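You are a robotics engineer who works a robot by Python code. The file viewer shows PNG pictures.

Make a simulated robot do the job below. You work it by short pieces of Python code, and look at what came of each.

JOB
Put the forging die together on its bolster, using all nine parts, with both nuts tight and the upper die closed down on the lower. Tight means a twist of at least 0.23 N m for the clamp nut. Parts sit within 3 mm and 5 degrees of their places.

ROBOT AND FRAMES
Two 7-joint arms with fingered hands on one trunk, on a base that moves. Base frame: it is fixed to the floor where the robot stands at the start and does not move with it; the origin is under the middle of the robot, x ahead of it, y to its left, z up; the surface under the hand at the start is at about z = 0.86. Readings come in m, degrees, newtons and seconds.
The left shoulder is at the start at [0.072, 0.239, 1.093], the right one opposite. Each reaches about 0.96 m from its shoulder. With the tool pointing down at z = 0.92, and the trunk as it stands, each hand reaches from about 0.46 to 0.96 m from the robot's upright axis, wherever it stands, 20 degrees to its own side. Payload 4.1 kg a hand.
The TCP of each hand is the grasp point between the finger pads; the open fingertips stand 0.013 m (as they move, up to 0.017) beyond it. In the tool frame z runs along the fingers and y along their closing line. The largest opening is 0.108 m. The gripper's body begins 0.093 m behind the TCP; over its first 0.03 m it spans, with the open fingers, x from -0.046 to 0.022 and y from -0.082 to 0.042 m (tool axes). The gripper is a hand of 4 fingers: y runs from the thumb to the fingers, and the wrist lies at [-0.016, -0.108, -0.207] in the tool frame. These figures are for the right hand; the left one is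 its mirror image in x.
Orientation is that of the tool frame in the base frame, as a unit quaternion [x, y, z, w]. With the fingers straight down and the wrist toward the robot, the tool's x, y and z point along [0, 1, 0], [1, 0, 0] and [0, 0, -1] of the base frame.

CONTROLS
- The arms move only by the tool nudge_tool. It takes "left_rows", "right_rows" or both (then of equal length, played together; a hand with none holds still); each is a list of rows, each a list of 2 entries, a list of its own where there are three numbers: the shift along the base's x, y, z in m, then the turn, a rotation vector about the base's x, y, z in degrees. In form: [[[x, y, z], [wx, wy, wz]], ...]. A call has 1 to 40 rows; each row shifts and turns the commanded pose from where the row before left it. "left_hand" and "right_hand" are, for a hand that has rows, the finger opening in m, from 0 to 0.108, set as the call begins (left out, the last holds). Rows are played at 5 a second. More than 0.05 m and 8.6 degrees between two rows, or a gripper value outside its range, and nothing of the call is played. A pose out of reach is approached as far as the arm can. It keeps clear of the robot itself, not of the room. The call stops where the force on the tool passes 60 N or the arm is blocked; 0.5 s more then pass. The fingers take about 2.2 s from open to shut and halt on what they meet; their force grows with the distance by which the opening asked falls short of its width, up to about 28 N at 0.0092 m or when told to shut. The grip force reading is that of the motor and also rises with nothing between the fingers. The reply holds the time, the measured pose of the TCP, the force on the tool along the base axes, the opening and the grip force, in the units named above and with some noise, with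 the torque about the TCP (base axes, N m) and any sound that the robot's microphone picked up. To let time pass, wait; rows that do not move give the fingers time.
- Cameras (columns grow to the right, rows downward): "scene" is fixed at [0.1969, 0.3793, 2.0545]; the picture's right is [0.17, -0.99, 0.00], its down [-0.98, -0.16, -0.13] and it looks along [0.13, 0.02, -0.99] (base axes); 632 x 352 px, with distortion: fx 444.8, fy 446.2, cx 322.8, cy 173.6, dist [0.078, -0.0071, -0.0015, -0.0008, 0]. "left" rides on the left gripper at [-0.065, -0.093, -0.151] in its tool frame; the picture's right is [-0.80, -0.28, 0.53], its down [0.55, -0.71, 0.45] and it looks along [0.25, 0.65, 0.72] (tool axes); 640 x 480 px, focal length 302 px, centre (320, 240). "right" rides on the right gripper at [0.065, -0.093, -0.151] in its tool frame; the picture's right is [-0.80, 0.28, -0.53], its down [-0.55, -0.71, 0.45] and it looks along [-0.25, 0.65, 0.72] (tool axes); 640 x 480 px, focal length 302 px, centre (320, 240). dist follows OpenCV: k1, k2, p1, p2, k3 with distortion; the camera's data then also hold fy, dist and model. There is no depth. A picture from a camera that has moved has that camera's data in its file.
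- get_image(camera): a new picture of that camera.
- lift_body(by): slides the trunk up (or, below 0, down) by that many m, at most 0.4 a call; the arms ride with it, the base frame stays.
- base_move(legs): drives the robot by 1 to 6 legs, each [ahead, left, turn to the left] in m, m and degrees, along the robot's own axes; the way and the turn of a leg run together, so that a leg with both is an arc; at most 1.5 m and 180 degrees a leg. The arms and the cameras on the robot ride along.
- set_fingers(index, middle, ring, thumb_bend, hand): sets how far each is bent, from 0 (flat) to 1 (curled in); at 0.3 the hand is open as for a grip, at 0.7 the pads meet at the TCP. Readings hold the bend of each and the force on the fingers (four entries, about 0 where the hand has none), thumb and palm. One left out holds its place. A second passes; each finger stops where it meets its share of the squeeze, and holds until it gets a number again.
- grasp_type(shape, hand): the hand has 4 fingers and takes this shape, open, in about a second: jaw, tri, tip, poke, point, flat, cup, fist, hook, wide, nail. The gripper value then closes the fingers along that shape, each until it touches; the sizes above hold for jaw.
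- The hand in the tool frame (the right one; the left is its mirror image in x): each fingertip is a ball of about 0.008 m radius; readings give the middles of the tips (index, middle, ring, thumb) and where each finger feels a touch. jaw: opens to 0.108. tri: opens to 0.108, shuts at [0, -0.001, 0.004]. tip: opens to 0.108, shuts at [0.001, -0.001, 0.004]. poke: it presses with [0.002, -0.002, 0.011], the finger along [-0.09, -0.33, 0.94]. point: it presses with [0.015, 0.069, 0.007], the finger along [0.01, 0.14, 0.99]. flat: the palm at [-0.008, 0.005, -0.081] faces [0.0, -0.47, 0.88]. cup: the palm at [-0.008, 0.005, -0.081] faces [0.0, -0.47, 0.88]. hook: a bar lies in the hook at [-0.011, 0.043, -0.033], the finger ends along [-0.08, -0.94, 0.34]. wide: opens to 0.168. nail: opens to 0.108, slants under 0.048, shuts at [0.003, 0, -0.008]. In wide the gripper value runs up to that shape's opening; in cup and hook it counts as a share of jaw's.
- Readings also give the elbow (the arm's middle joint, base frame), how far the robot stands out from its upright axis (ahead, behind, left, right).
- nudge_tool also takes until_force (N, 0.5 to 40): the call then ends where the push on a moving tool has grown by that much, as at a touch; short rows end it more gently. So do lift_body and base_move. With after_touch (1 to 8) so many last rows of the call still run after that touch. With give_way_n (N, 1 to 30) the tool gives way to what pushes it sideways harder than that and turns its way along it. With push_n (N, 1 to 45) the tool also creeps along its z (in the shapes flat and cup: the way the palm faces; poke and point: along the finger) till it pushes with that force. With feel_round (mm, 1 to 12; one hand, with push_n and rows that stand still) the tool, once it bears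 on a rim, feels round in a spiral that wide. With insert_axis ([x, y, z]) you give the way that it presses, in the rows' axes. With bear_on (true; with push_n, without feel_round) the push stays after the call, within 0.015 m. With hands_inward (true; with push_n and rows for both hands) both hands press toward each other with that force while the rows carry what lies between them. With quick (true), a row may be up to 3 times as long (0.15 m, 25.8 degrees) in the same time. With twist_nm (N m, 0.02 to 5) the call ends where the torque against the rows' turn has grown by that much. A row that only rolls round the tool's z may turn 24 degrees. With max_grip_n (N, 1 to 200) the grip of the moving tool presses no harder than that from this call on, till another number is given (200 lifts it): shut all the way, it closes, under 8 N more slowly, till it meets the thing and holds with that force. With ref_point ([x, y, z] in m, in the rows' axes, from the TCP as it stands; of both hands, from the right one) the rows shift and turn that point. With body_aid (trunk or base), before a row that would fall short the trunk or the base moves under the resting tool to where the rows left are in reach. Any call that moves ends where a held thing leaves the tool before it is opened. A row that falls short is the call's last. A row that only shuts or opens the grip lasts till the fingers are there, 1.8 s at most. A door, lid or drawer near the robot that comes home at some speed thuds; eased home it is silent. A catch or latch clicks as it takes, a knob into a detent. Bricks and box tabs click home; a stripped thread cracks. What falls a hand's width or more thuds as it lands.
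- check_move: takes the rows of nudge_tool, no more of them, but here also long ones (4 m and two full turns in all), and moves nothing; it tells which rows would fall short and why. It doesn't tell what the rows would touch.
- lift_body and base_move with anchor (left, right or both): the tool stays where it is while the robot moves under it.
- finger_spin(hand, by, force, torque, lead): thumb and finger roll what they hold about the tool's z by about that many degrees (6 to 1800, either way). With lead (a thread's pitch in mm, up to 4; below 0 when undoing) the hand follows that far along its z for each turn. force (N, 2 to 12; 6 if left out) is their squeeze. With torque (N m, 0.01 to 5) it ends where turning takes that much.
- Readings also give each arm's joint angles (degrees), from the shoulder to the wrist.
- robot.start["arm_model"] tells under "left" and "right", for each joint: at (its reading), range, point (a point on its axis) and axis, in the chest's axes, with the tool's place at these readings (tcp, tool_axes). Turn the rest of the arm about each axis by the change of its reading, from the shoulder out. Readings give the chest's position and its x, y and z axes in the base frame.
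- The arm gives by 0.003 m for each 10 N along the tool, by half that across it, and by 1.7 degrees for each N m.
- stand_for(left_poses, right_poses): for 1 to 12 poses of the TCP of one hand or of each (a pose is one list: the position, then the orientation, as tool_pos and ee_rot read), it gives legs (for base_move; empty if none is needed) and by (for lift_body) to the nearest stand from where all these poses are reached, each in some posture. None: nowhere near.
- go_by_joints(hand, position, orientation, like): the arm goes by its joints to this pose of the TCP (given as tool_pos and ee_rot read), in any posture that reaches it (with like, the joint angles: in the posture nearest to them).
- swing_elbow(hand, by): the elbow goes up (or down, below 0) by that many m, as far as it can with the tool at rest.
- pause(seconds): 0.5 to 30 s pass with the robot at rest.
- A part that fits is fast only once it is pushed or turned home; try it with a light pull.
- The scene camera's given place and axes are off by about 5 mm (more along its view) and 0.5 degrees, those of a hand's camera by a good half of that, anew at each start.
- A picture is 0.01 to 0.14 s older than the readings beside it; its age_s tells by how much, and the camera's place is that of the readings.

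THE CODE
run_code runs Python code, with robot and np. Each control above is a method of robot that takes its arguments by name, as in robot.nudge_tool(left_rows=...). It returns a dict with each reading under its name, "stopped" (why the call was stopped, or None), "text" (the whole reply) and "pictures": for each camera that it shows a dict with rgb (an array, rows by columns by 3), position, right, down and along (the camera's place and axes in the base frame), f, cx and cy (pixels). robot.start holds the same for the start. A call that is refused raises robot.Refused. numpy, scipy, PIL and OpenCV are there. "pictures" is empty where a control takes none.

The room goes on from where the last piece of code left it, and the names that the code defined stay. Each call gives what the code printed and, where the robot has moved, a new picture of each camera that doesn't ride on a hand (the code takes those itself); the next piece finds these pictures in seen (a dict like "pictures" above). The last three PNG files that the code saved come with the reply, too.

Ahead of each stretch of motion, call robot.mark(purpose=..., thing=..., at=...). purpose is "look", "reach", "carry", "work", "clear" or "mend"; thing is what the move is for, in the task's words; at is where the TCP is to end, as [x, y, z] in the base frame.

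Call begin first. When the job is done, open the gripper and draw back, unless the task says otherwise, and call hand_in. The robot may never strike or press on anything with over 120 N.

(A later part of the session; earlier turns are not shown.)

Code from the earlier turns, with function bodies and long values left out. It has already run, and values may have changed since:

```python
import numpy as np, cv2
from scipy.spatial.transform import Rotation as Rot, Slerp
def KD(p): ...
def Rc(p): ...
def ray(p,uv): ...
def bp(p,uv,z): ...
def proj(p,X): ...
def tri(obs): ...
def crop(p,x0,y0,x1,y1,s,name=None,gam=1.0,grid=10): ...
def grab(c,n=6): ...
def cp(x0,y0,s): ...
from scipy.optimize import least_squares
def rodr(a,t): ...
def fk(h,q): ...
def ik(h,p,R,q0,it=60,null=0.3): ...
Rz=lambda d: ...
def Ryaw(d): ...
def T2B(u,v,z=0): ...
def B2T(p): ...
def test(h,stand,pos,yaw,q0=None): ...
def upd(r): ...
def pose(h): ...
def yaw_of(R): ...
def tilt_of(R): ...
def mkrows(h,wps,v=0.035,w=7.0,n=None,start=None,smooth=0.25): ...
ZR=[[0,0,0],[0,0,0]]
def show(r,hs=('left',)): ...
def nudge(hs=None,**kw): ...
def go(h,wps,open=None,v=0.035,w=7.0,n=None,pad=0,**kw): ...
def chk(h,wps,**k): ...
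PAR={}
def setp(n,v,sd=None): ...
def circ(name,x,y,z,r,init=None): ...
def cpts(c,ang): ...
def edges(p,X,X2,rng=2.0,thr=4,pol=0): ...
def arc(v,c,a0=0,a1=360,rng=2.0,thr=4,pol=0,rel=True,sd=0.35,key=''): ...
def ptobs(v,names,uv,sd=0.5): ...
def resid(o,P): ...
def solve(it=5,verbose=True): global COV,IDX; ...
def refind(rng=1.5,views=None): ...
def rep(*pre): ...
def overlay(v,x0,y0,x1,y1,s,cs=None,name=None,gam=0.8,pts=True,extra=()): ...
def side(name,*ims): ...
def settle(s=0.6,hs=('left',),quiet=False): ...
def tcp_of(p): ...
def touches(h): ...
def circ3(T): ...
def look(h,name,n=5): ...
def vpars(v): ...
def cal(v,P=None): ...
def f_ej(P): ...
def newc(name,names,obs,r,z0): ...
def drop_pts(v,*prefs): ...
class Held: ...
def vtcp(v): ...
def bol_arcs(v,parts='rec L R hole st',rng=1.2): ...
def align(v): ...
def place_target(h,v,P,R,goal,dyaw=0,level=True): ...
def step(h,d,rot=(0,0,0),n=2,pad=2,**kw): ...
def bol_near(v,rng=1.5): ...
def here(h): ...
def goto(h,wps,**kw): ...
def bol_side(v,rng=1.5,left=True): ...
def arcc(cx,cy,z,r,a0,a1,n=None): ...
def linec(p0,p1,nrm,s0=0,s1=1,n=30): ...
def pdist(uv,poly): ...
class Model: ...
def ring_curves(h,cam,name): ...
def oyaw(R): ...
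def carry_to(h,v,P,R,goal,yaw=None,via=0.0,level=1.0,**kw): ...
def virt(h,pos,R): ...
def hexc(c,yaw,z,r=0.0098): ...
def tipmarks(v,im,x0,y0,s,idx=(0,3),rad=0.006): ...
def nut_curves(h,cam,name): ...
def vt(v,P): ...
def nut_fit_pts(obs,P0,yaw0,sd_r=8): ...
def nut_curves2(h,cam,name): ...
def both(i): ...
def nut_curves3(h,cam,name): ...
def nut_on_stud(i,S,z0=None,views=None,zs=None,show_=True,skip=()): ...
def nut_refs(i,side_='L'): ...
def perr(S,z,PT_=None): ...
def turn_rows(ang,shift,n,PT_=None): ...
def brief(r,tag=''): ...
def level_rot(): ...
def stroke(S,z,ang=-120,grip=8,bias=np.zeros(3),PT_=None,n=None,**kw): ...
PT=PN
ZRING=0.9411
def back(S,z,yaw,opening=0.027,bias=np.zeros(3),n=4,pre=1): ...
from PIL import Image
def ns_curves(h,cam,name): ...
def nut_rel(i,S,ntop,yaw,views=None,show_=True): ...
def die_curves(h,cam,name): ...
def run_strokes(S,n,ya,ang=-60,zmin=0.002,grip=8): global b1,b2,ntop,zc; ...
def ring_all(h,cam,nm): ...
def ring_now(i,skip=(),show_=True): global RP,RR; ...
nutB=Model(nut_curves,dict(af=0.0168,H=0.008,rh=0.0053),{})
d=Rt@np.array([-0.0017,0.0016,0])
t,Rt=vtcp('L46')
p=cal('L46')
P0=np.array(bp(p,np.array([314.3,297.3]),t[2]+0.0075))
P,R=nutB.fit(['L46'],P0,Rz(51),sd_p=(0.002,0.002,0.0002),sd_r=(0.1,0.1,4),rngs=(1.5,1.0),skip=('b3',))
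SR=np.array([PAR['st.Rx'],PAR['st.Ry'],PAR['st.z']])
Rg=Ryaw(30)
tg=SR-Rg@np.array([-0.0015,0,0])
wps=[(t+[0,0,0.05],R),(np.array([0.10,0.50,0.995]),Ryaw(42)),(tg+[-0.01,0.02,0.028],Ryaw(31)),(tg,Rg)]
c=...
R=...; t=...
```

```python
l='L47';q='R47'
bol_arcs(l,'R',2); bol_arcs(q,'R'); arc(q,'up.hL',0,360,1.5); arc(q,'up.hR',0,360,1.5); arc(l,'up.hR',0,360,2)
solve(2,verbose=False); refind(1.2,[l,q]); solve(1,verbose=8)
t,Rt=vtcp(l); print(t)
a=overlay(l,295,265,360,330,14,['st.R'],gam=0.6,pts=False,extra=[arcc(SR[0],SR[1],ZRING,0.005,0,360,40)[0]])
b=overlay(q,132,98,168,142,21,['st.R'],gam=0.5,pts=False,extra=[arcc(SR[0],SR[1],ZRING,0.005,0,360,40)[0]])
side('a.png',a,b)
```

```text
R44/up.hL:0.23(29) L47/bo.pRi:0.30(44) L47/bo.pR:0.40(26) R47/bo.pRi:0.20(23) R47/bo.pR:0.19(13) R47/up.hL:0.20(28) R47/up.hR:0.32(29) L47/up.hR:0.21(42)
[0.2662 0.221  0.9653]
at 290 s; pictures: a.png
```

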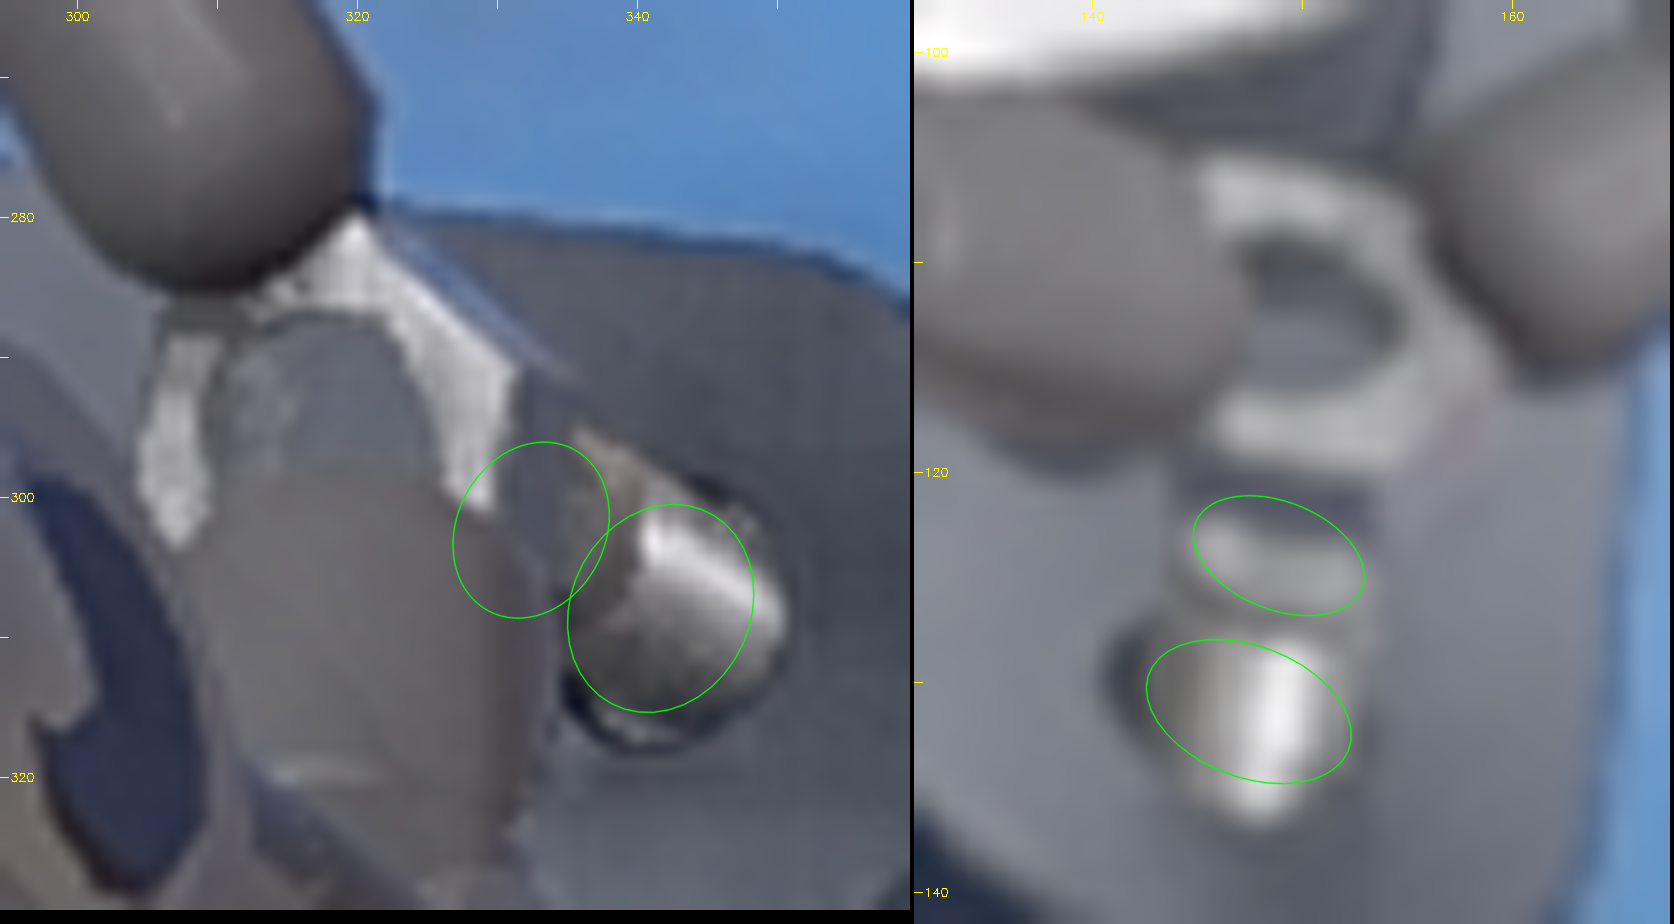

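```python
pl,pq=cal(l),cal(q)
X,res=tri([(pl,(316.8,295.7)),(pq,(149.3,112.5))]); print(X,res,(X-SR)*1e3)
rc=0.0168/np.sqrt(3)
def cor(k): a=np.radians(30+60*k); return np.array([rc*np.cos(a),rc*np.sin(a),0])
obs=[(pl,cor(5),(319.8,279.7)),(pl,cor(4),(331.5,290.8)),(pl,cor(1),(304.3,299.3)),(pl,np.zeros(3),(316.8,295.7)),(pq,np.zeros(3),(149.3,112.5)),(pq,cor(4),(154.7,120.2)),(pq,cor(0),(155.3,106.8)),(pq,cor(1),(145.0,104.9))]
def f_(x):
    R=Rot.from_rotvec(x[3:]).as_matrix()@Rz(30)
    return np.concatenate([proj(p,x[:3]+R@c)-np.array(u) for p,c,u in obs])
so=least_squares(f_,np.r_[X,0,0,0],x_scale=[1e-3]*3+[1e-2]*3); print(so.fun.round(1)); P=so.x[:3]; R=Rot.from_rotvec(so.x[3:]).as_matrix()@Rz(30)
print((P-SR)*1e3,np.degrees(R[:2,2]),oyaw(R))
def nc4(h,cam,name):
    c=nut_curves(h,cam,name)
    if name=='left': return [q for q in c if q[0] in ('e1','e5','e4','b5','b4')]+[('hole',arcc(0,0,0,h['rh'],-95,110,16),1)]
    return [q for q in c if q[0] in ('e1','e4','e5','b4')]+[('hole',arcc(0,0,0,h['rh'],-120,110,16),1)]
nutH2=Model(nc4,dict(af=0.0168,H=0.008,rh=0.0052),{})
P,R=nutH2.fit([l,q],P,R,sd_p=(0.001,)*3,sd_r=(6,6,6),rngs=(1.3,1.0),thr=3)
print('top',(P-SR)*1e3,'bottom',(P-0.008*R[:,2]-SR)*1e3,'axis in tool',Rt.T@R[:,2])
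side('a.png',nutH2.draw(l,295,265,360,330,14,gam=0.6),nutH2.draw(q,132,98,168,142,21,gam=0.5))
```

```text
[0.2665 0.2191 0.97  ] [array([0.2, 0.3]), array([ 0.2, -0.1])] [-1.3345  0.6631 16.6703]
[ 0.  -0.3  0.2 -0.3 -0.9  1.2  0.5 -0.1  0.5  0.1 -1.2 -0.2  0.3 -0.2  1.1  0.4]
[-1.0268  0.5375 16.5756] [-24.0194 -10.5033] 16.751797529699306
P [0.2667 0.22   0.969 ] tilt [-15.1  -11.43] yaw 20.02 sd mm [0.1  0.18 0.22] deg [0.67 0.86 0.85] [('e1', 2, 0.92), ('e4', 8, 0.27), ('b4', 4, 0.54), ('e5', 9, 0.23), ('b5', 7, 0.08), ('hole', 11, 0.68), ('e1', 9, 0.09), ('e4', 9, 0.08), ('b4', 7, 0.22), ('e5', 9, 0.16), ('hole', 16, 0.17)]
top [-1.1044  1.5433 15.6715] bottom [1.0042 3.1386 8.1211] axis in tool [-0.0404 -0.3242 -0.9451]
at 290 s; pictures: a.png
```

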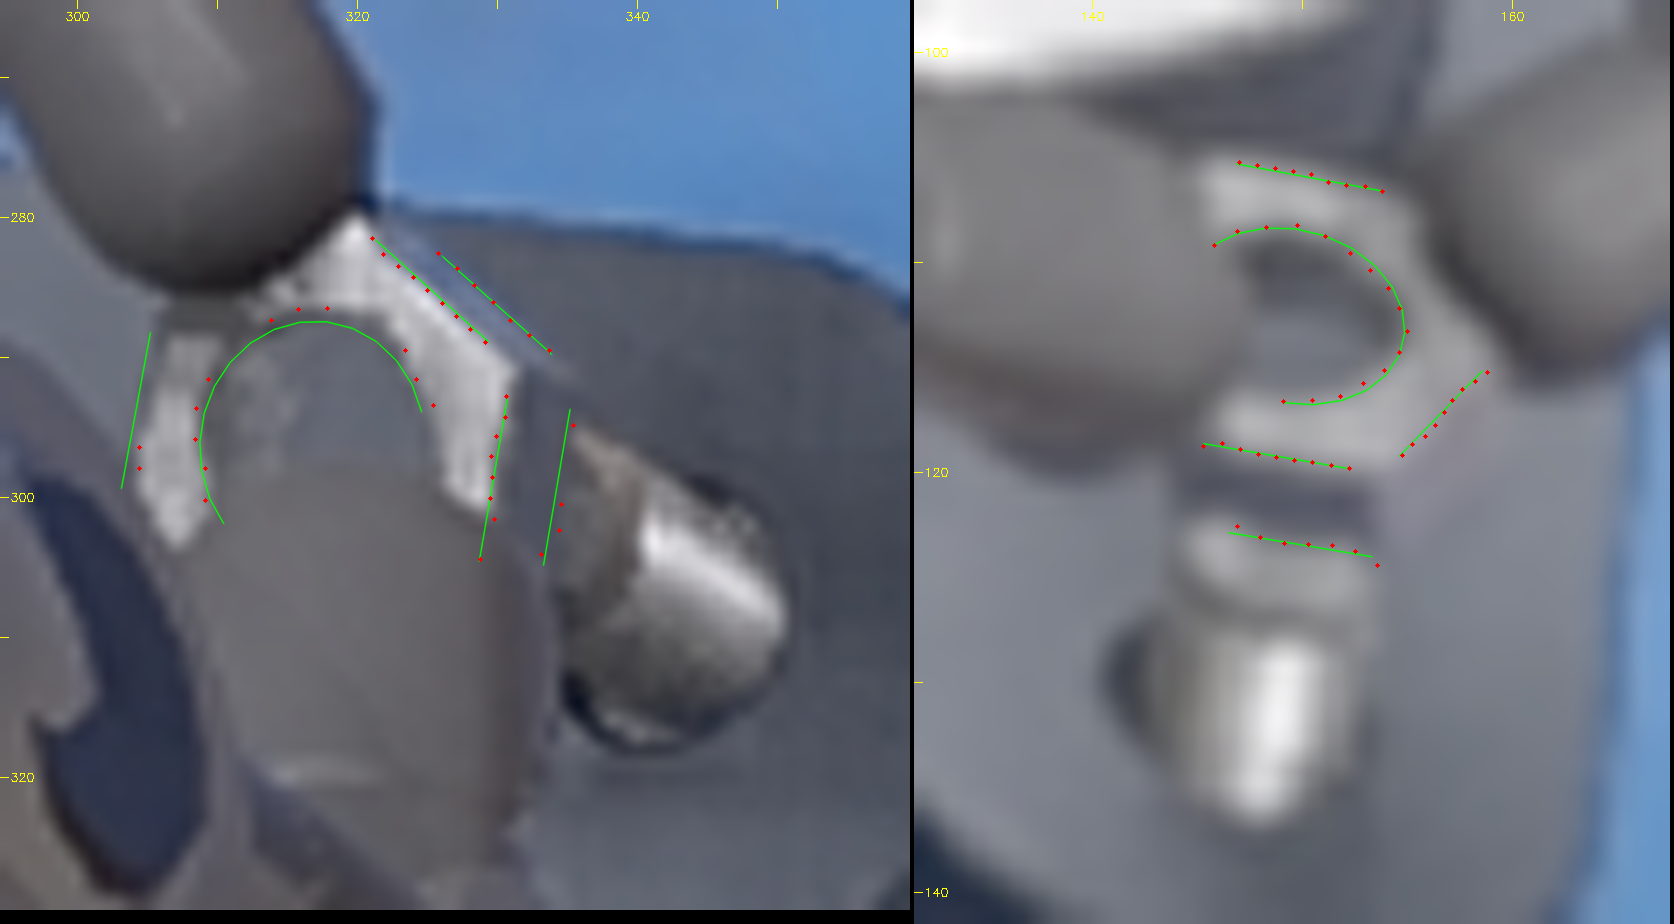

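```python
am=robot.start['arm_model']['left']; print([j['range'] for j in am['joints']] if 'joints' in am else am)
ax=R[:,2]*0.7+0.3*(Rot.from_rotvec(so.x[3:]).as_matrix()@[0,0,1.]); ax/=np.linalg.norm(ax)
Pb=P-0.008*ax+0.3*(so.x[:3]-P); print((Pb-SR)*1e3, np.degrees(ax[:2]))
def lvl_rows(frac,dz,n):
    rv=Rot.from_matrix(align(ax)).as_rotvec()*frac
    rows=[];prev=t.copy()
    for k in range(1,n+1):
        s=min(1,k/2); A=Rot.from_rotvec(rv*s).as_matrix(); A0=min(1,(k-1)/2)
        goal=np.array([*(Pb[:2]+(SR[:2]-Pb[:2])*s),Pb[2]+(SR[2]+dz-Pb[2])*k/n]); tn=goal-A@(Pb-t)
        rows.append([(tn-prev).tolist(),np.degrees(rv*(s-A0)).tolist()]); prev=tn
    return rows
for fr in (0.75,0.4):
    rows=lvl_rows(fr,-0.002,4); print(np.round(np.array(rows).reshape(-1,6)*[1e3,1e3,1e3,1,1,1],1)); print(robot.check_move(left_rows=rows)['text'])
```

```text
{'at': [5.2, 89.59, 39.56, 123.45, 93.0, -96.91, 34.55], 'range': [[-66.0, 170.0], [-23.0, 147.0], [-147.0, 147.0], [2.0, 144.0], [-164.0, 164.0], [-115.0, 115.0], [-172.0, 172.0]], 'point': [[0.0664, 0.1631, 0.0009], [0.0684, 0.2366, 0.0012], [0.0715, 0.3514, 0.0008], [0.1013, 0.6188, 0.022], [0.1754, 0.5851, 0.0964], [0.3345, 0.5119, 0.2512], [0.3678, 0.5121, 0.2075]], 'axis': [[0.001, -0.9546, -0.2978], [0.9956, -0.027, 0.0898], [-0.0274, -0.9996, 0.0034], [0.7032, -0.0217, -0.7106], [-0.5777, 0.5652, -0.589], [-0.4507, -0.8224, -0.3472], [-0.6062, -0.0036, 0.7953]], 'slides': [False, False, False, False, False, False, False], 'tcp': [0.4438, 0.4966, 0.0448], 'tool_axes': [[-0.0004, 1.0, 0.0042], [1.0, 0.0004, 0.0055], [0.0055, 0.0042, -1.0]], 'ax': array([[ 0.001 , -0.9546, -0.2978],
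       [ 0.9956, -0.027 ,  0.0898],
       [-0.0274, -0.9996,  0.0034],
       [ 0.7032, -0.0217, -0.7106],
       [-0.5777,  0.5652, -0.589 ],
       [-0.4507, -0.8224, -0.3472],
       [-0.6062, -0.0036,  0.7953]]), 'pt': array([[0.0664, 0.1631, 0.0009],
       [0.0684, 0.2366, 0.0012],
       [0.0715, 0.3514, 0.0008],
       [0.1013, 0.6188, 0.022 ],
       [0.1754, 0.5851, 0.0964],
       [0.3345, 0.5119, 0.2512],
       [0.3678, 0.5121, 0.2075]]), 'rg': array([[ -66.,  170.],
       [ -23.,  147.],
       [-147.,  147.],
       [   2.,  144.],
       [-164.,  164.],
       [-115.,  115.],
       [-172.,  172.]]), 'R': array([[-0.0004,  1.    ,  0.0055],
       [ 1.    ,  0.0004,  0.0042],
       [ 0.0042,  0.0055, -1.    ]])}
[1.4082 2.8028 8.5019] [-17.829  -11.1815]
[[-0.3 -1.1 -2.3 -4.3  6.8  0. ]
 [-0.2 -1.1 -2.3 -4.3  6.8  0. ]
 [ 0.   0.  -2.6 -0.   0.   0. ]
 [ 0.   0.  -2.6 -0.   0.   0. ]]
every row is in reach
left fingertips at the last pose, as now bent (base frame): [[0.282, 0.224, 0.96], [0.275, 0.234, 1.016], [0.266, 0.25, 1.024], [0.258, 0.213, 0.967]]
[[-0.5 -1.3 -2.4 -2.3  3.7  0. ]
 [-0.5 -1.3 -2.4 -2.3  3.7  0. ]
 [ 0.   0.  -2.6 -0.   0.   0. ]
 [ 0.   0.  -2.6 -0.   0.   0. ]]
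every row is in reach
left fingertips at the last pose, as now bent (base frame): [[0.281, 0.223, 0.962], [0.267, 0.229, 1.017], [0.257, 0.245, 1.026], [0.257, 0.211, 0.966]]
at 290 s; pictures: scene
```

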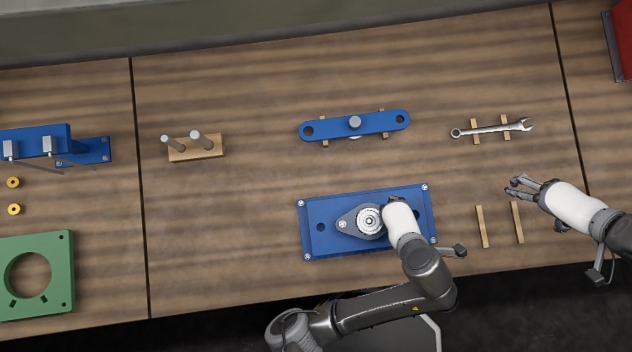

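```python
rows=lvl_rows(0.38,-0.0025,4)
r=nudge(left_rows=rows,until_force=2.5); print(r.get('left_touch'))
both(48); l='L48';q='R48'
a=overlay(l,295,265,360,330,14,[],gam=0.6,pts=False); b=overlay(q,128,102,168,146,21,[],gam=0.5,pts=False)
side('a.png',a,b)
```

```text
t 291.7 stopped: stopped in row 4 (left hand): the force on the tool changed by as much as was asked; the commanded pose now lies on the row's line, as far along as the tool got
left pos [0.2651, 0.2176, 0.9564] yaw 29.97 tilt [-7.06 -4.23] F [0.1, 0.1, 0.2] M [0.02, -0.02, 0.05] open 0.0105 grip 4.9
   ff [3.6, 0.0, 0.1, 0.1, 3.8, 0.0] tips [[-0.0031, 0.0136, -0.0081], [0.0086, -0.0028, -0.0623], [0.0271, -0.0048, -0.0702], [-0.0009, -0.0143, -0.0081]] 
   q [23.0, 4.2, -51.2, 107.4, -8.1, -110.1, 73.7] elbow [-0.0397, 0.402, 1.0322]
  | left_touch: [[0.0022, 0.0089, -0.0016], -, -, [0.003, -0.0083, -0.0015]]
  | left joints allow a turn about the tool's z of: [280.0, -10.0]
  | stopped in row 4 (left hand): the force on the tool changed by as much as was asked; the commanded pose now lies on the row's line, as far along as the tool got
[[0.0022, 0.0089, -0.0016], None, None, [0.003, -0.0083, -0.0015]]
L48 tcp [0.2627 0.2176 0.956 ] vs reading (mm) [-2.4 -0.  -0.4] deg [ 0.1   0.16 -0.09] sd 0.0
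R48 tcp [ 0.3241 -0.0373  1.0997] vs reading (mm) [-0.3  0.2  0.2] deg [0.09 0.14 0.05] sd 0.0
at 292 s; pictures: scene, a.png
```

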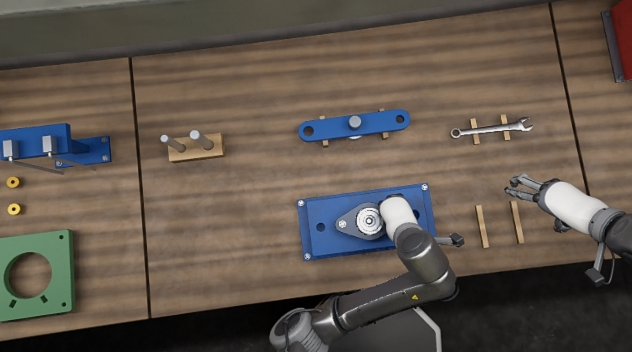

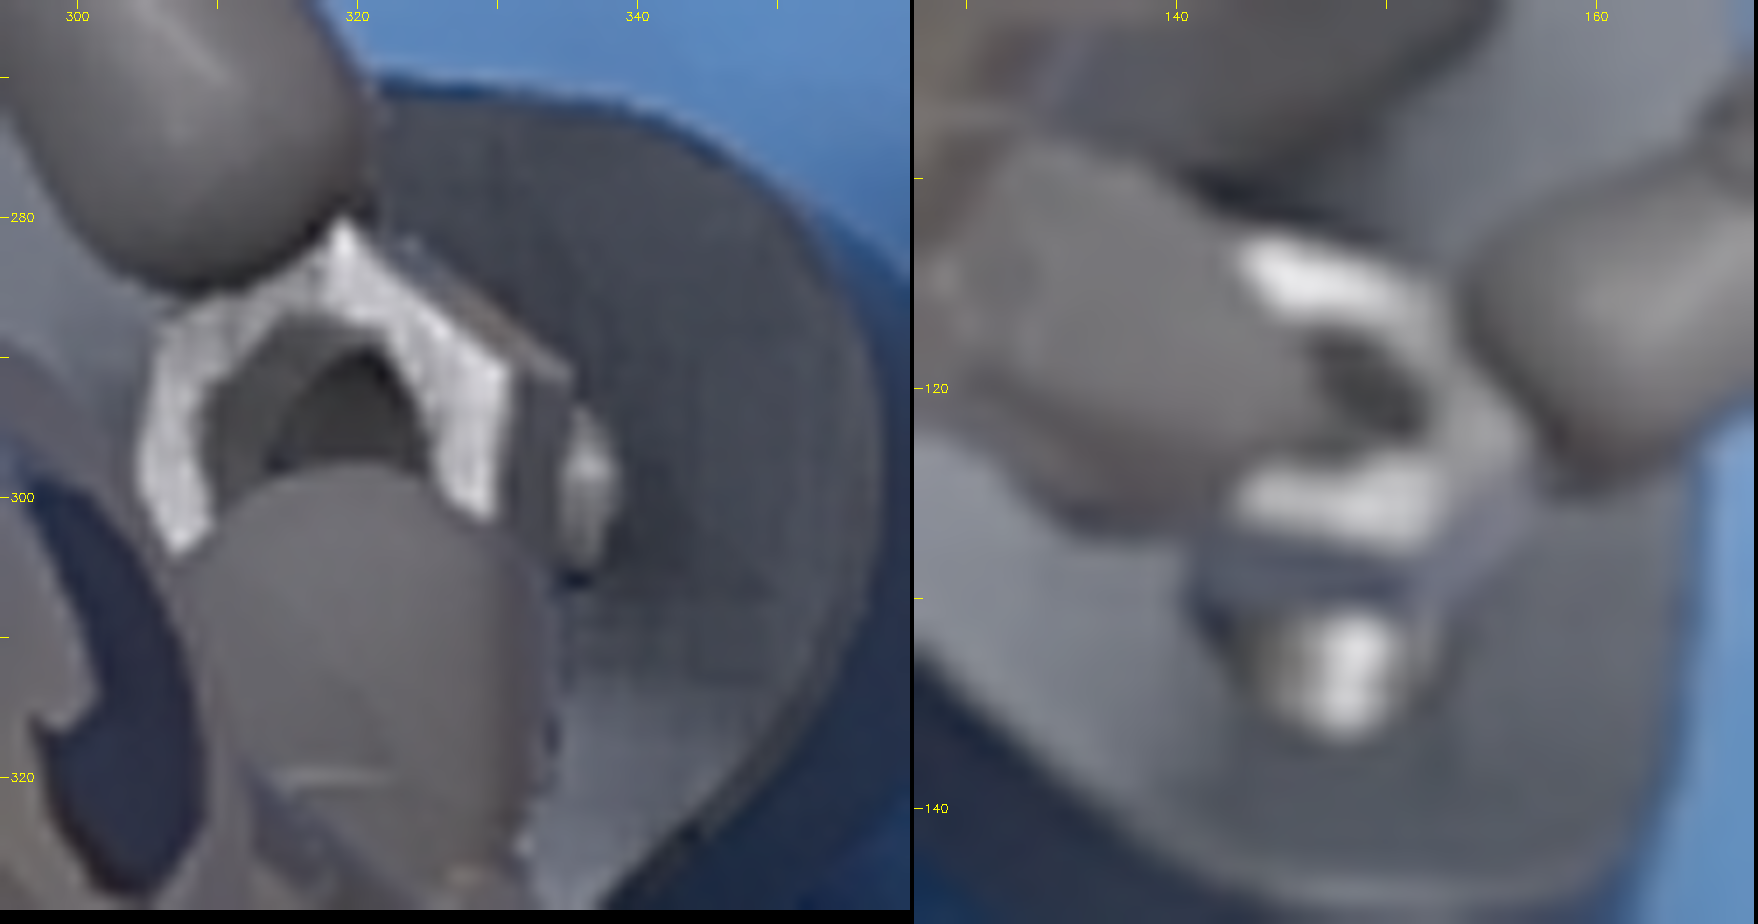

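```python
bol_arcs(l,'R',2); bol_arcs(q,'R'); arc(q,'up.hL',0,360,1.5); arc(q,'up.hR',0,360,1.5); arc(l,'up.hR',0,360,2)
solve(2,verbose=False); refind(1.2,[l,q]); solve(1,verbose=8)
t0,Rt0=vtcp('L47'); t,Rt=vtcp(l); P1=t+Rt@Rt0.T@(P-t0); R1=Rt@Rt0.T@R
X,res=tri([(cal(l),(316.5,296.3)),(cal(q),(146.8,120.0))]); print((X-SR)*1e3,res,(P1-SR)*1e3)
P,R=nutH2.fit([l,q],X,R1,sd_p=(0.001,)*3,sd_r=(6,6,6),rngs=(1.5,1.0,1.0),thr=3)
print('top',(P-SR)*1e3,'bottom',(P-0.008*R[:,2]-SR)*1e3,'axis in tool',Rt.T@R[:,2])
side('a.png',nutH2.draw(l,295,265,360,330,14,cs=['st.R'],gam=0.6),nutH2.draw(q,128,102,168,146,21,cs=['st.R'],gam=0.5))
```

```text
L47/up.hR:0.20(42) L48/bo.pRi:0.37(45) L48/bo.pR:0.33(26) R48/bo.pRi:0.15(23) R48/bo.pR:0.24(13) R48/up.hL:0.19(28) R48/up.hR:0.32(29) L48/up.hR:0.21(44)
[-2.4556 -1.1457  6.9577] [array([0. , 0.8]), array([0.5, 0. ])] [-1.9317 -1.1568  6.5318]
P [0.2651 0.2171 0.9601] tilt [-10.94  -6.38] yaw 21.90 sd mm [0.07 0.14 0.21] deg [0.57 0.76 0.85] [('e1', 8, 0.5), ('e4', 9, 0.41), ('b4', 7, 0.16), ('e5', 9, 0.07), ('b5', 7, 0.08), ('hole', 9, 0.44), ('e1', 9, 0.31), ('e4', 9, 0.22), ('b4', 7, 0.13), ('e5', 9, 0.27), ('hole', 15, 0.33)]
top [-2.6839 -1.3839  6.7724] bottom [-1.1568 -0.4937 -1.0298] axis in tool [-0.0011 -0.3586 -0.9335]
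at 292 s; pictures: a.png
```

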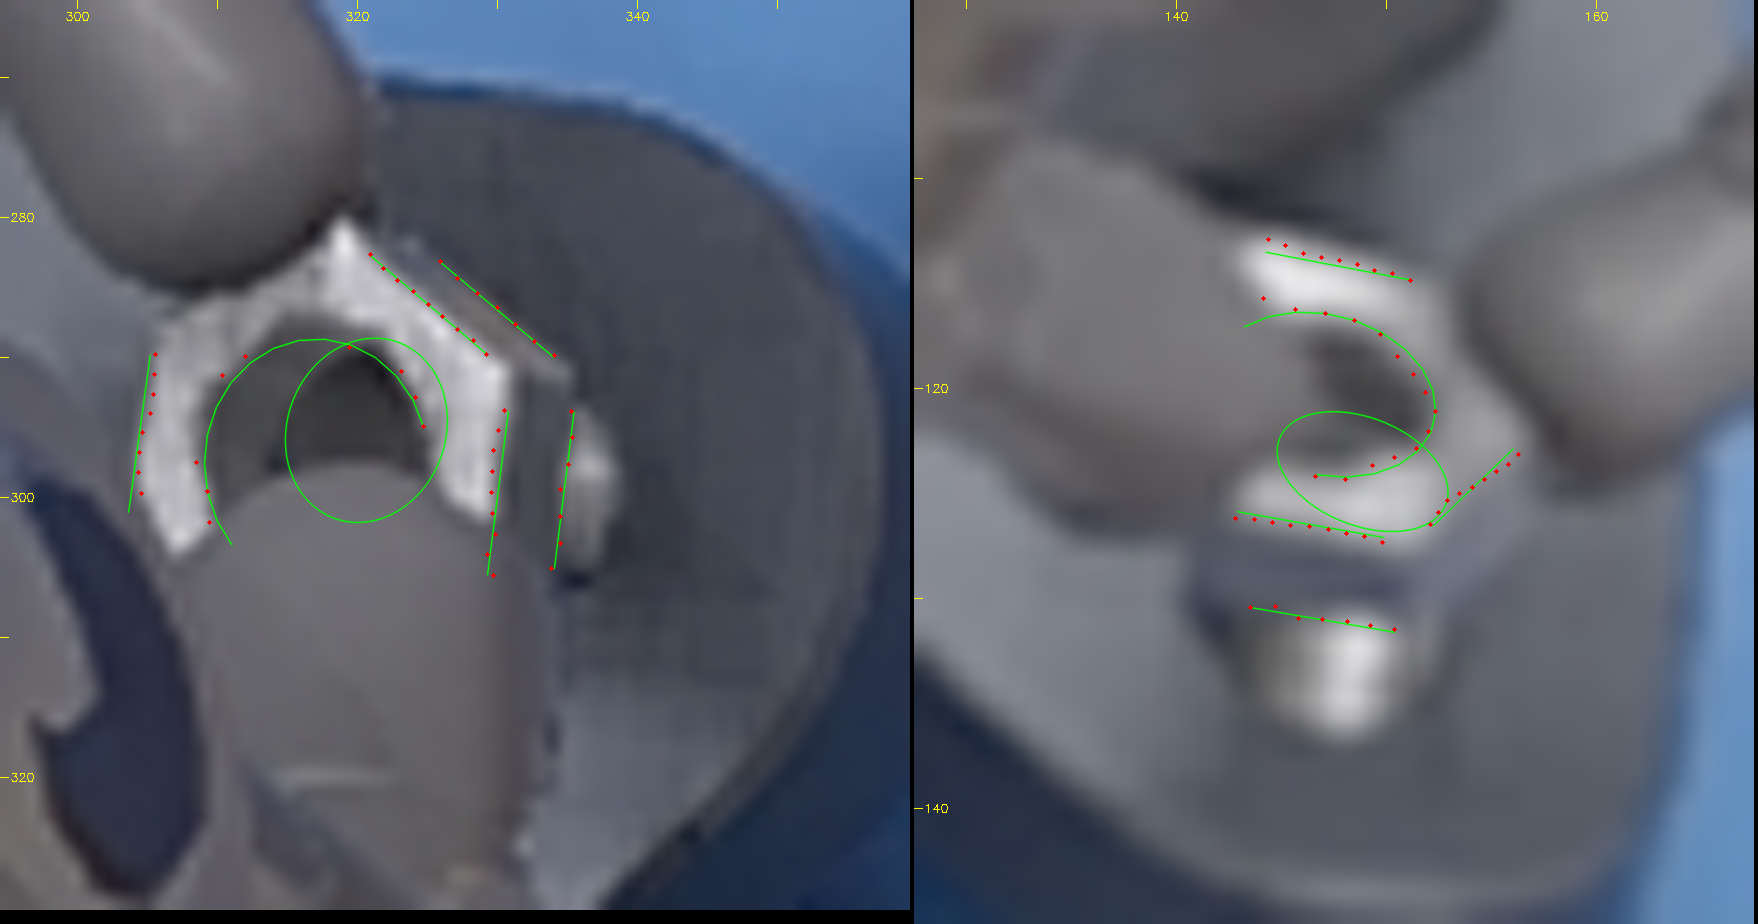

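```python
r=nudge(left_rows=[[[0.0021,0.0010,-0.0004],[0,0,0]],[[0.0002,0.0001,-0.0013],[0,0,0]],[[0,0,-0.0013],[0,0,0]]],until_force=3.5); print(r.get('left_touch'))
both(49); l='L49';q='R49'
bol_arcs(l,'R',2); bol_arcs(q,'R'); arc(q,'up.hL',0,360,1.5); arc(q,'up.hR',0,360,1.5); arc(l,'up.hR',0,360,2)
solve(2,verbose=False); refind(1.2,[l,q]); solve(1,verbose=False)
t0,Rt0=vtcp('L48'); t,Rt=vtcp(l); P1=t+Rt@Rt0.T@(P-t0); R1=Rt@Rt0.T@R; print((t-t0)*1e3)
P,R=nutH2.fit([l,q],P1,R1,sd_p=(0.001,)*3,sd_r=(6,6,6),rngs=(2,1.3,1.0),thr=3)
print('top',(P-SR)*1e3,'bottom',(P-0.008*R[:,2]-SR)*1e3,'axis in tool',Rt.T@R[:,2])
side('a.png',nutH2.draw(l,295,265,360,330,14,cs=['st.R'],gam=0.6),nutH2.draw(q,128,102,168,146,21,cs=['st.R'],gam=0.5))
```

```text
t 292.7 stopped: None
left pos [0.2672, 0.2193, 0.9544] yaw 29.97 tilt [-7.06 -4.23] F [-2.1, -0.7, 0.6] M [0.0, -0.02, -0.02] open 0.0092 grip 4.9
   ff [3.9, 0.0, 0.0, 0.1, 5.7, 0.0] tips [[-0.0023, 0.0128, -0.0077], [0.0086, -0.0028, -0.0623], [0.0271, -0.0048, -0.0702], [-0.0015, -0.0136, -0.0078]] 
   q [23.1, 4.3, -51.0, 106.7, -7.9, -109.5, 73.7] elbow [-0.0357, 0.4012, 1.034]
  | left_touch: [[0.0018, 0.0087, -0.0006], -, -, [0.0042, -0.0086, 0.0]]
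  | left joints allow a turn about the tool's z of: [280.0, -10.0]
[[0.0018, 0.0087, -0.0006], None, None, [0.0042, -0.0086, 0.0]]
L49 tcp [0.2659 0.2188 0.9537] vs reading (mm) [-1.3 -0.5 -0.7] deg [ 0.04  0.11 -0.05] sd 0.0
R49 tcp [ 0.3239 -0.0374  1.1   ] vs reading (mm) [-0.3  0.2  0.3] deg [0.1  0.12 0.05] sd 0.0
[ 2.4913  1.2166 -2.5433]
P [0.2681 0.2196 0.9545] tilt [-3.47 -0.35] yaw 20.19 sd mm [0.   0.1  0.17] deg [0.48 0.76 0.86] [('e1', 9, 0.19), ('e4', 9, 0.25), ('b4', 7, 0.29), ('e5', 9, 0.15), ('b5', 7, 0.16), ('hole', 9, 0.47), ('e1', 9, 0.42), ('e4', 9, 0.24), ('b4', 4, 0.09), ('e5', 9, 0.19), ('hole', 14, 0.13)]
top [0.2521 1.0802 1.1364] bottom [ 0.737   1.129  -6.8488] axis in tool [ 0.0237 -0.199  -0.9797]
at 293 s; pictures: scene, a.png
```

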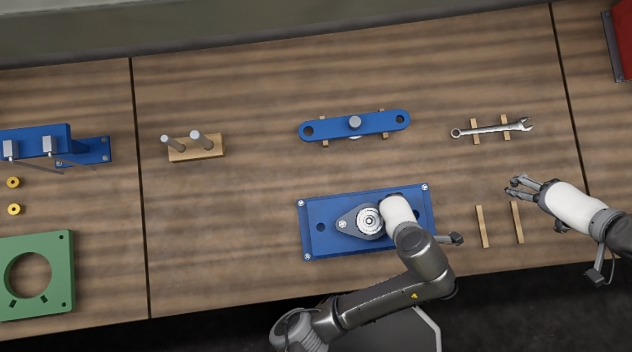

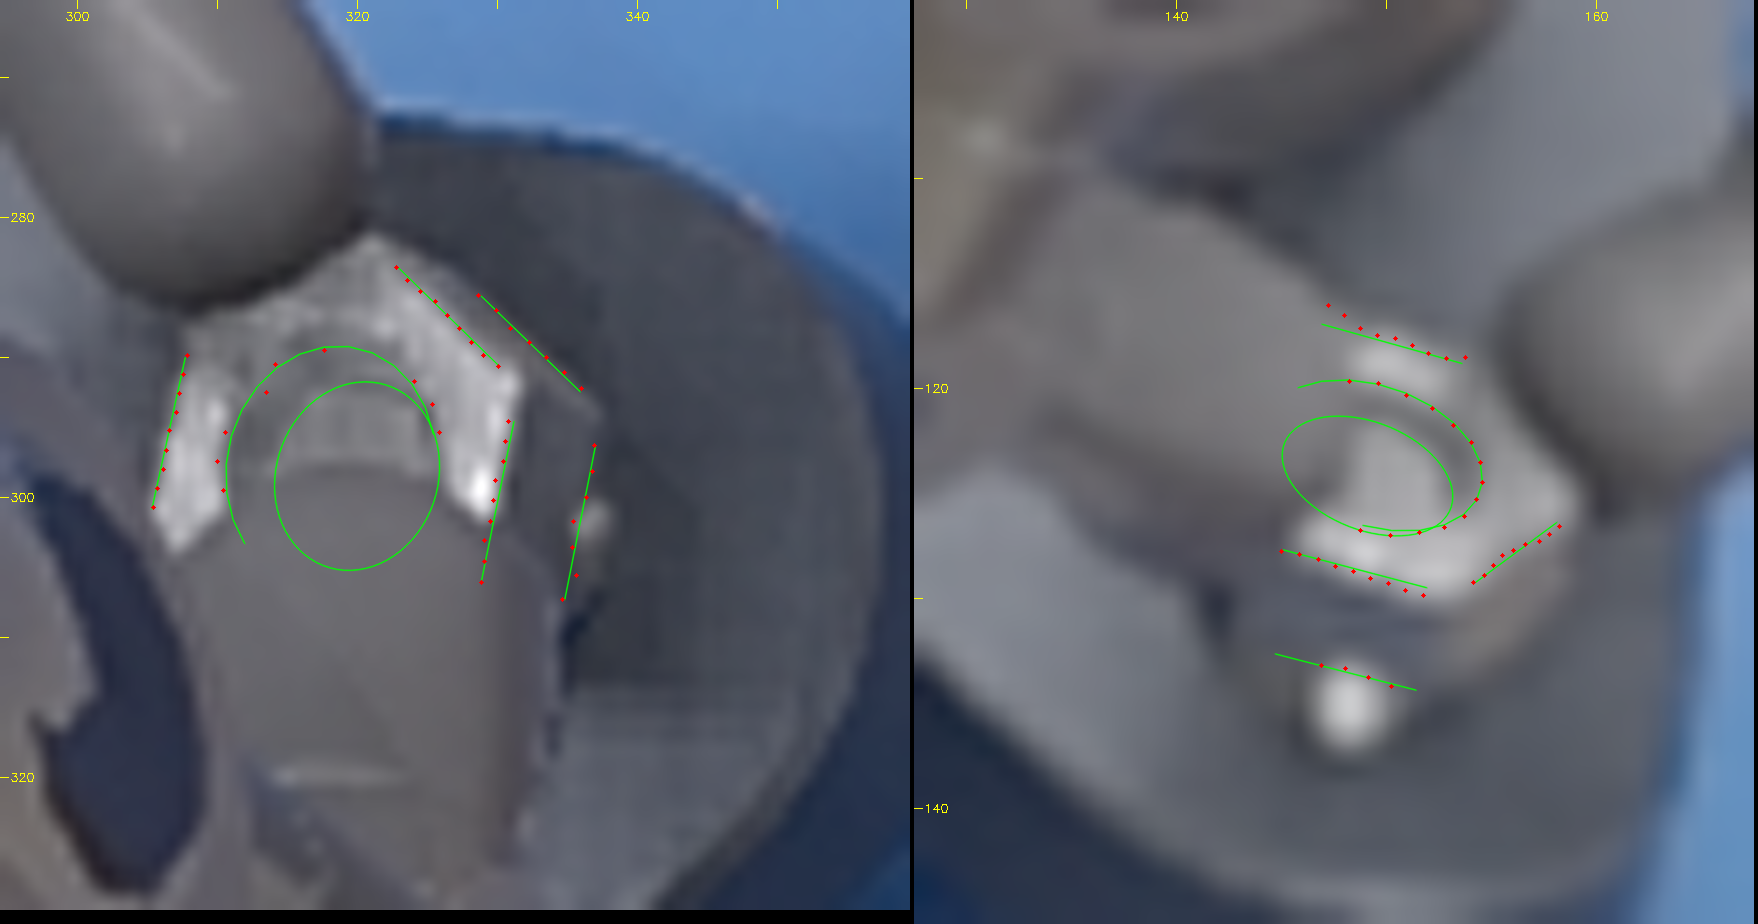

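```python
robot.mark(purpose="work",thing="second nut",at=[float(SR[0]),float(SR[1]),0.9455])
ntop=SR[2]+0.0018; zc=ntop-0.0093
Rg=Ryaw(21); tg=np.array([SR[0],SR[1],zc])-Rg@PT
t,Rt=here('left'); Rm=Slerp([0,1],Rot.from_matrix([Rt,Rg]))(0.55).as_matrix()
rows=[ZR]+mkrows('left',[(np.array([*(0.3*t[:2]+0.7*tg[:2]),t[2]-0.002]),Rm),(tg,Rg)],n=4,start=(t,Rt))+[ZR]
r=nudge(left_rows=rows,left_hand=0.027); print((perr(SR,zc)*1e3).round(1))
both(50)
def refs2(i):
    l=f'L{i}';q=f'R{i}'
    bol_arcs(l,'R',2); bol_arcs(q,'R'); arc(q,'up.hL',0,360,1.5); arc(q,'up.hR',0,360,1.5); arc(l,'up.hR',0,360,2)
    solve(2,verbose=False); refind(1.2,[l,q]); solve(1,verbose=False)
refs2(50)
P,R=nut_on_stud(50,SR)
```

```text
t 295.1 stopped: None
left pos [0.2672, 0.2199, 0.9448] yaw 20.94 tilt [ 0.19 -0.13] F [1.3, -0.5, -0.4] M [-0.02, 0.02, -0.04] open 0.0278 grip 0.0
   ff [0.1, 0.0, 0.0, 0.0, 0.0, 0.1] tips [[-0.0008, 0.021, -0.008], [0.0087, -0.0036, -0.0516], [0.027, -0.0081, -0.0605], [0.0005, -0.0215, -0.0091]] 
   q [21.8, 9.3, -57.4, 108.9, -12.9, -100.7, 71.3] elbow [-0.0482, 0.4322, 1.0313]
  | left joints allow a turn about the tool's z of: [290.0, -30.0]
[ 0.  -0.  -1.7]
L50 tcp [0.2671 0.2195 0.9435] vs reading (mm) [-0.1 -0.4 -1.3] deg [0.2  0.1  0.07] sd 0.0
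R50 tcp [ 0.3239 -0.0372  1.0998] vs reading (mm) [-0.4  0.2  0.2] deg [0.1  0.14 0.05] sd 0.0
coarse 70.2 2.6 21
P [0.2677 0.2177 0.9568] tilt [-1.22 -2.98] yaw 21.31 sd mm [0.08 0.14 0.18] deg [0.46 0.54 0.7 ] [('e0', 9, 0.23), ('e1', 9, 0.1), ('e2', 9, 0.29), ('e3', 9, 0.14), ('e4', 9, 0.16), ('e5', 9, 0.21), ('e0', 9, 0.15), ('e1', 9, 0.16), ('e2', 9, 0.24), ('e3', 9, 0.29), ('e4', 9, 0.4), ('e5', 9, 0.34)]
nut top - stud top (mm) [-0.15 -0.78  3.43] yaw mod 60: 21.3
at 295 s; pictures: scene, a.png
```

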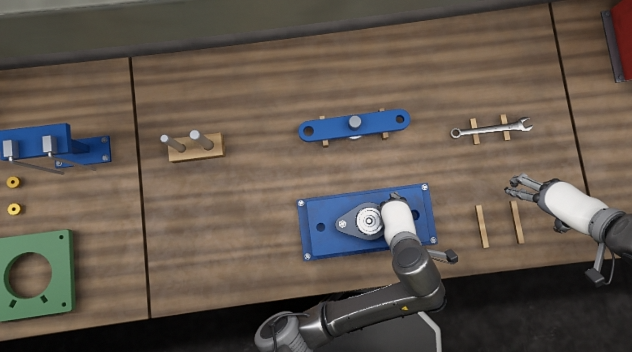

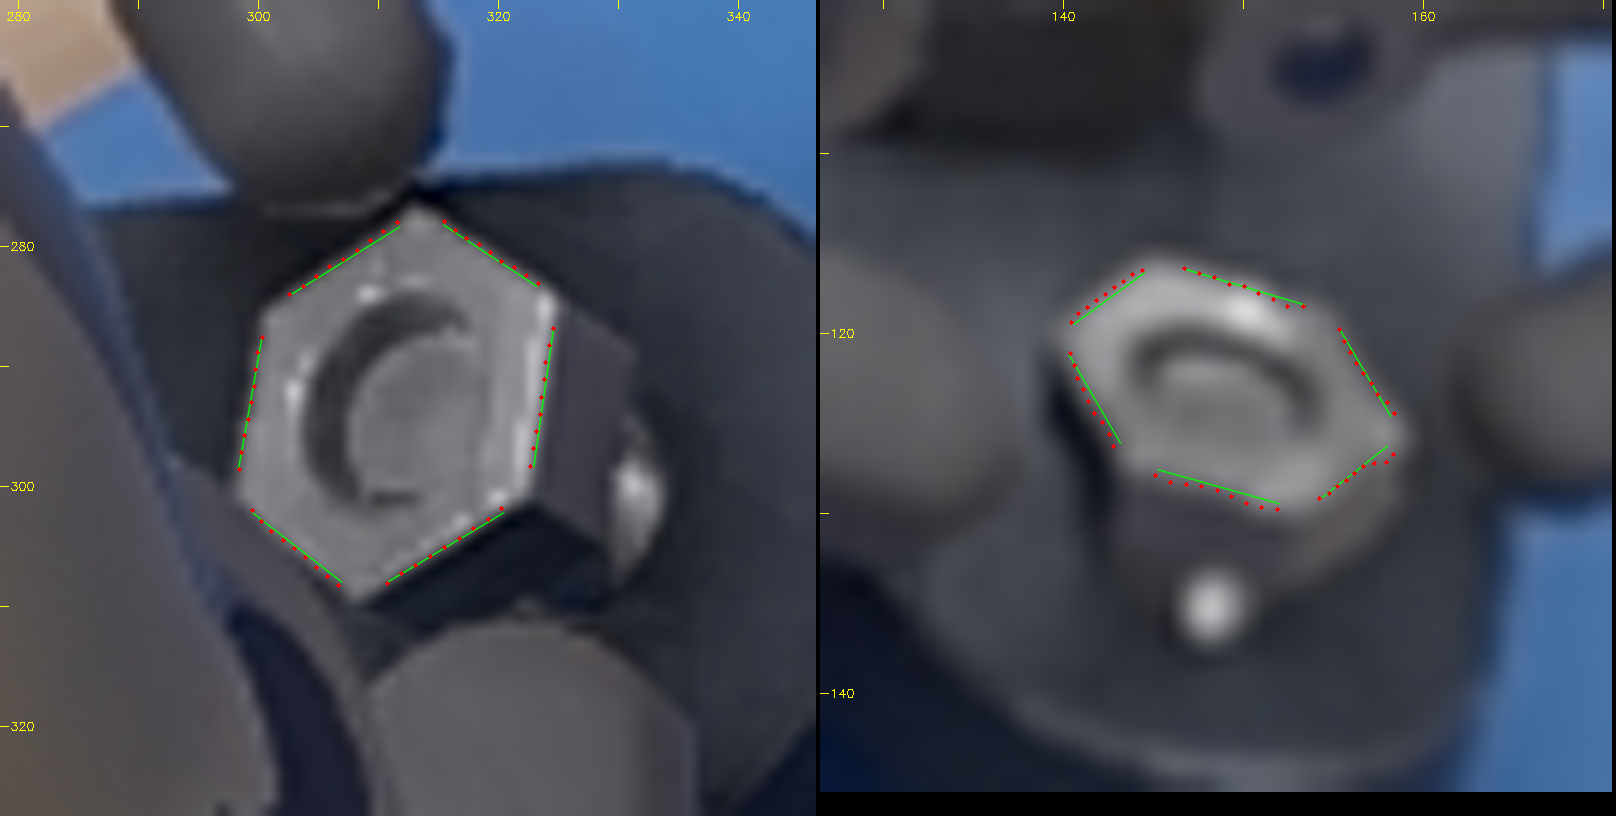

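```python
YA=35.0; ntop=SR[2]+0.0028; zc=ntop-0.0098; b1=np.zeros(3); b2=np.array([0.0004,0.0004,0])
def nut_h(i,S,ntop,yaw,show_=True):
    P,R=nut_on_stud(i,S,show_=show_); return P,R
r,e=stroke(SR,zc,ang=-46,grip=8,bias=b2,n=4); ntop-=0.0015*46/360
both(51); side('b.png',overlay('R51',80,40,200,160,7,[],gam=0.6,pts=False),overlay('L51',240,230,380,390,6,[],gam=0.6,pts=False))
if r['stopped'] is None and np.linalg.norm(r['left_wrist_force'])<7:
    e=back(SR,zc,YA,bias=b1); b1=np.clip(b1+0.6*e*[1,1,0.5],-0.003,0.003)
    ok=run_strokes(SR,2,YA)
    both(52); refs2(52); P,R=nut_on_stud(52,SR)
```

```text
stroke err [1.6 0.7 0.5] t 297.0 yaw -24.9 F [0.3, -0.2, 1.2] Mz 0.02 open 0.0127 ff 7.2 7.3 [[-0.0031, 0.0087, -0.0079], [0.0006, -0.0091, -0.0097]] 
L51 tcp [0.2695 0.2209 0.9473] vs reading (mm) [-0.6  0.8  1.2] deg [ 0.1  -0.14  0.03] sd 0.0
R51 tcp [ 0.3241 -0.0372  1.0996] vs reading (mm) [-0.4  0.2  0.1] deg [0.1  0.13 0.03] sd 0.0
  back err [-1.4 -0.6 -1.3] F [-0.2, -0.1, -0.4] yaw 35.1 
stroke err [0.2 0.6 0.6] t 301.5 yaw -24.9 F [-1.0, 0.9, -0.6] Mz 0.02 open 0.0123 ff 6.6 7.4 [[-0.0032, 0.008, -0.0074], [-0.0017, -0.0091, -0.0094]] 
  back err [ 1.3 -0.9  0.1] F [-0.3, -0.8, 0.0] yaw 34.7 
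stroke err [0.2 0.6 1.2] t 306.0 yaw -25.2 F [0.8, 0.7, 0.1] Mz 0.03 open 0.013 ff 6.9 6.4 [[-0.0025, 0.0085, -0.0075], [0.0005, -0.0084, -0.0079]] 
L52 tcp [0.2686 0.2219 0.9467] vs reading (mm) [ 0.2  2.9 -1.3] deg [-0.1  -0.06  0.1 ] sd 0.0
R52 tcp [ 0.324  -0.0375  1.0996] vs reading (mm) [0.8 0.1 0.3] deg [0.1  0.14 0.04] sd 0.0
coarse 54.9 1.0 36
P [0.2682 0.2182 0.9548] tilt [ 1.25 -4.07] yaw 39.24 sd mm [0.08 0.06 0.11] deg [0.7  0.67 0.99] [('e0', 7, 0.23), ('e1', 4, 0.62), ('e3', 9, 0.29), ('e4', 9, 0.13), ('e5', 3, 0.9), ('e0', 9, 0.2), ('e1', 9, 0.19), ('e2', 9, 0.55), ('e3', 9, 0.29), ('e4', 9, 0.08)]
nut top - stud top (mm) [ 0.42 -0.23  1.43] yaw mod 60: 39.2
at 306 s; pictures: scene, b.png, a.png
```

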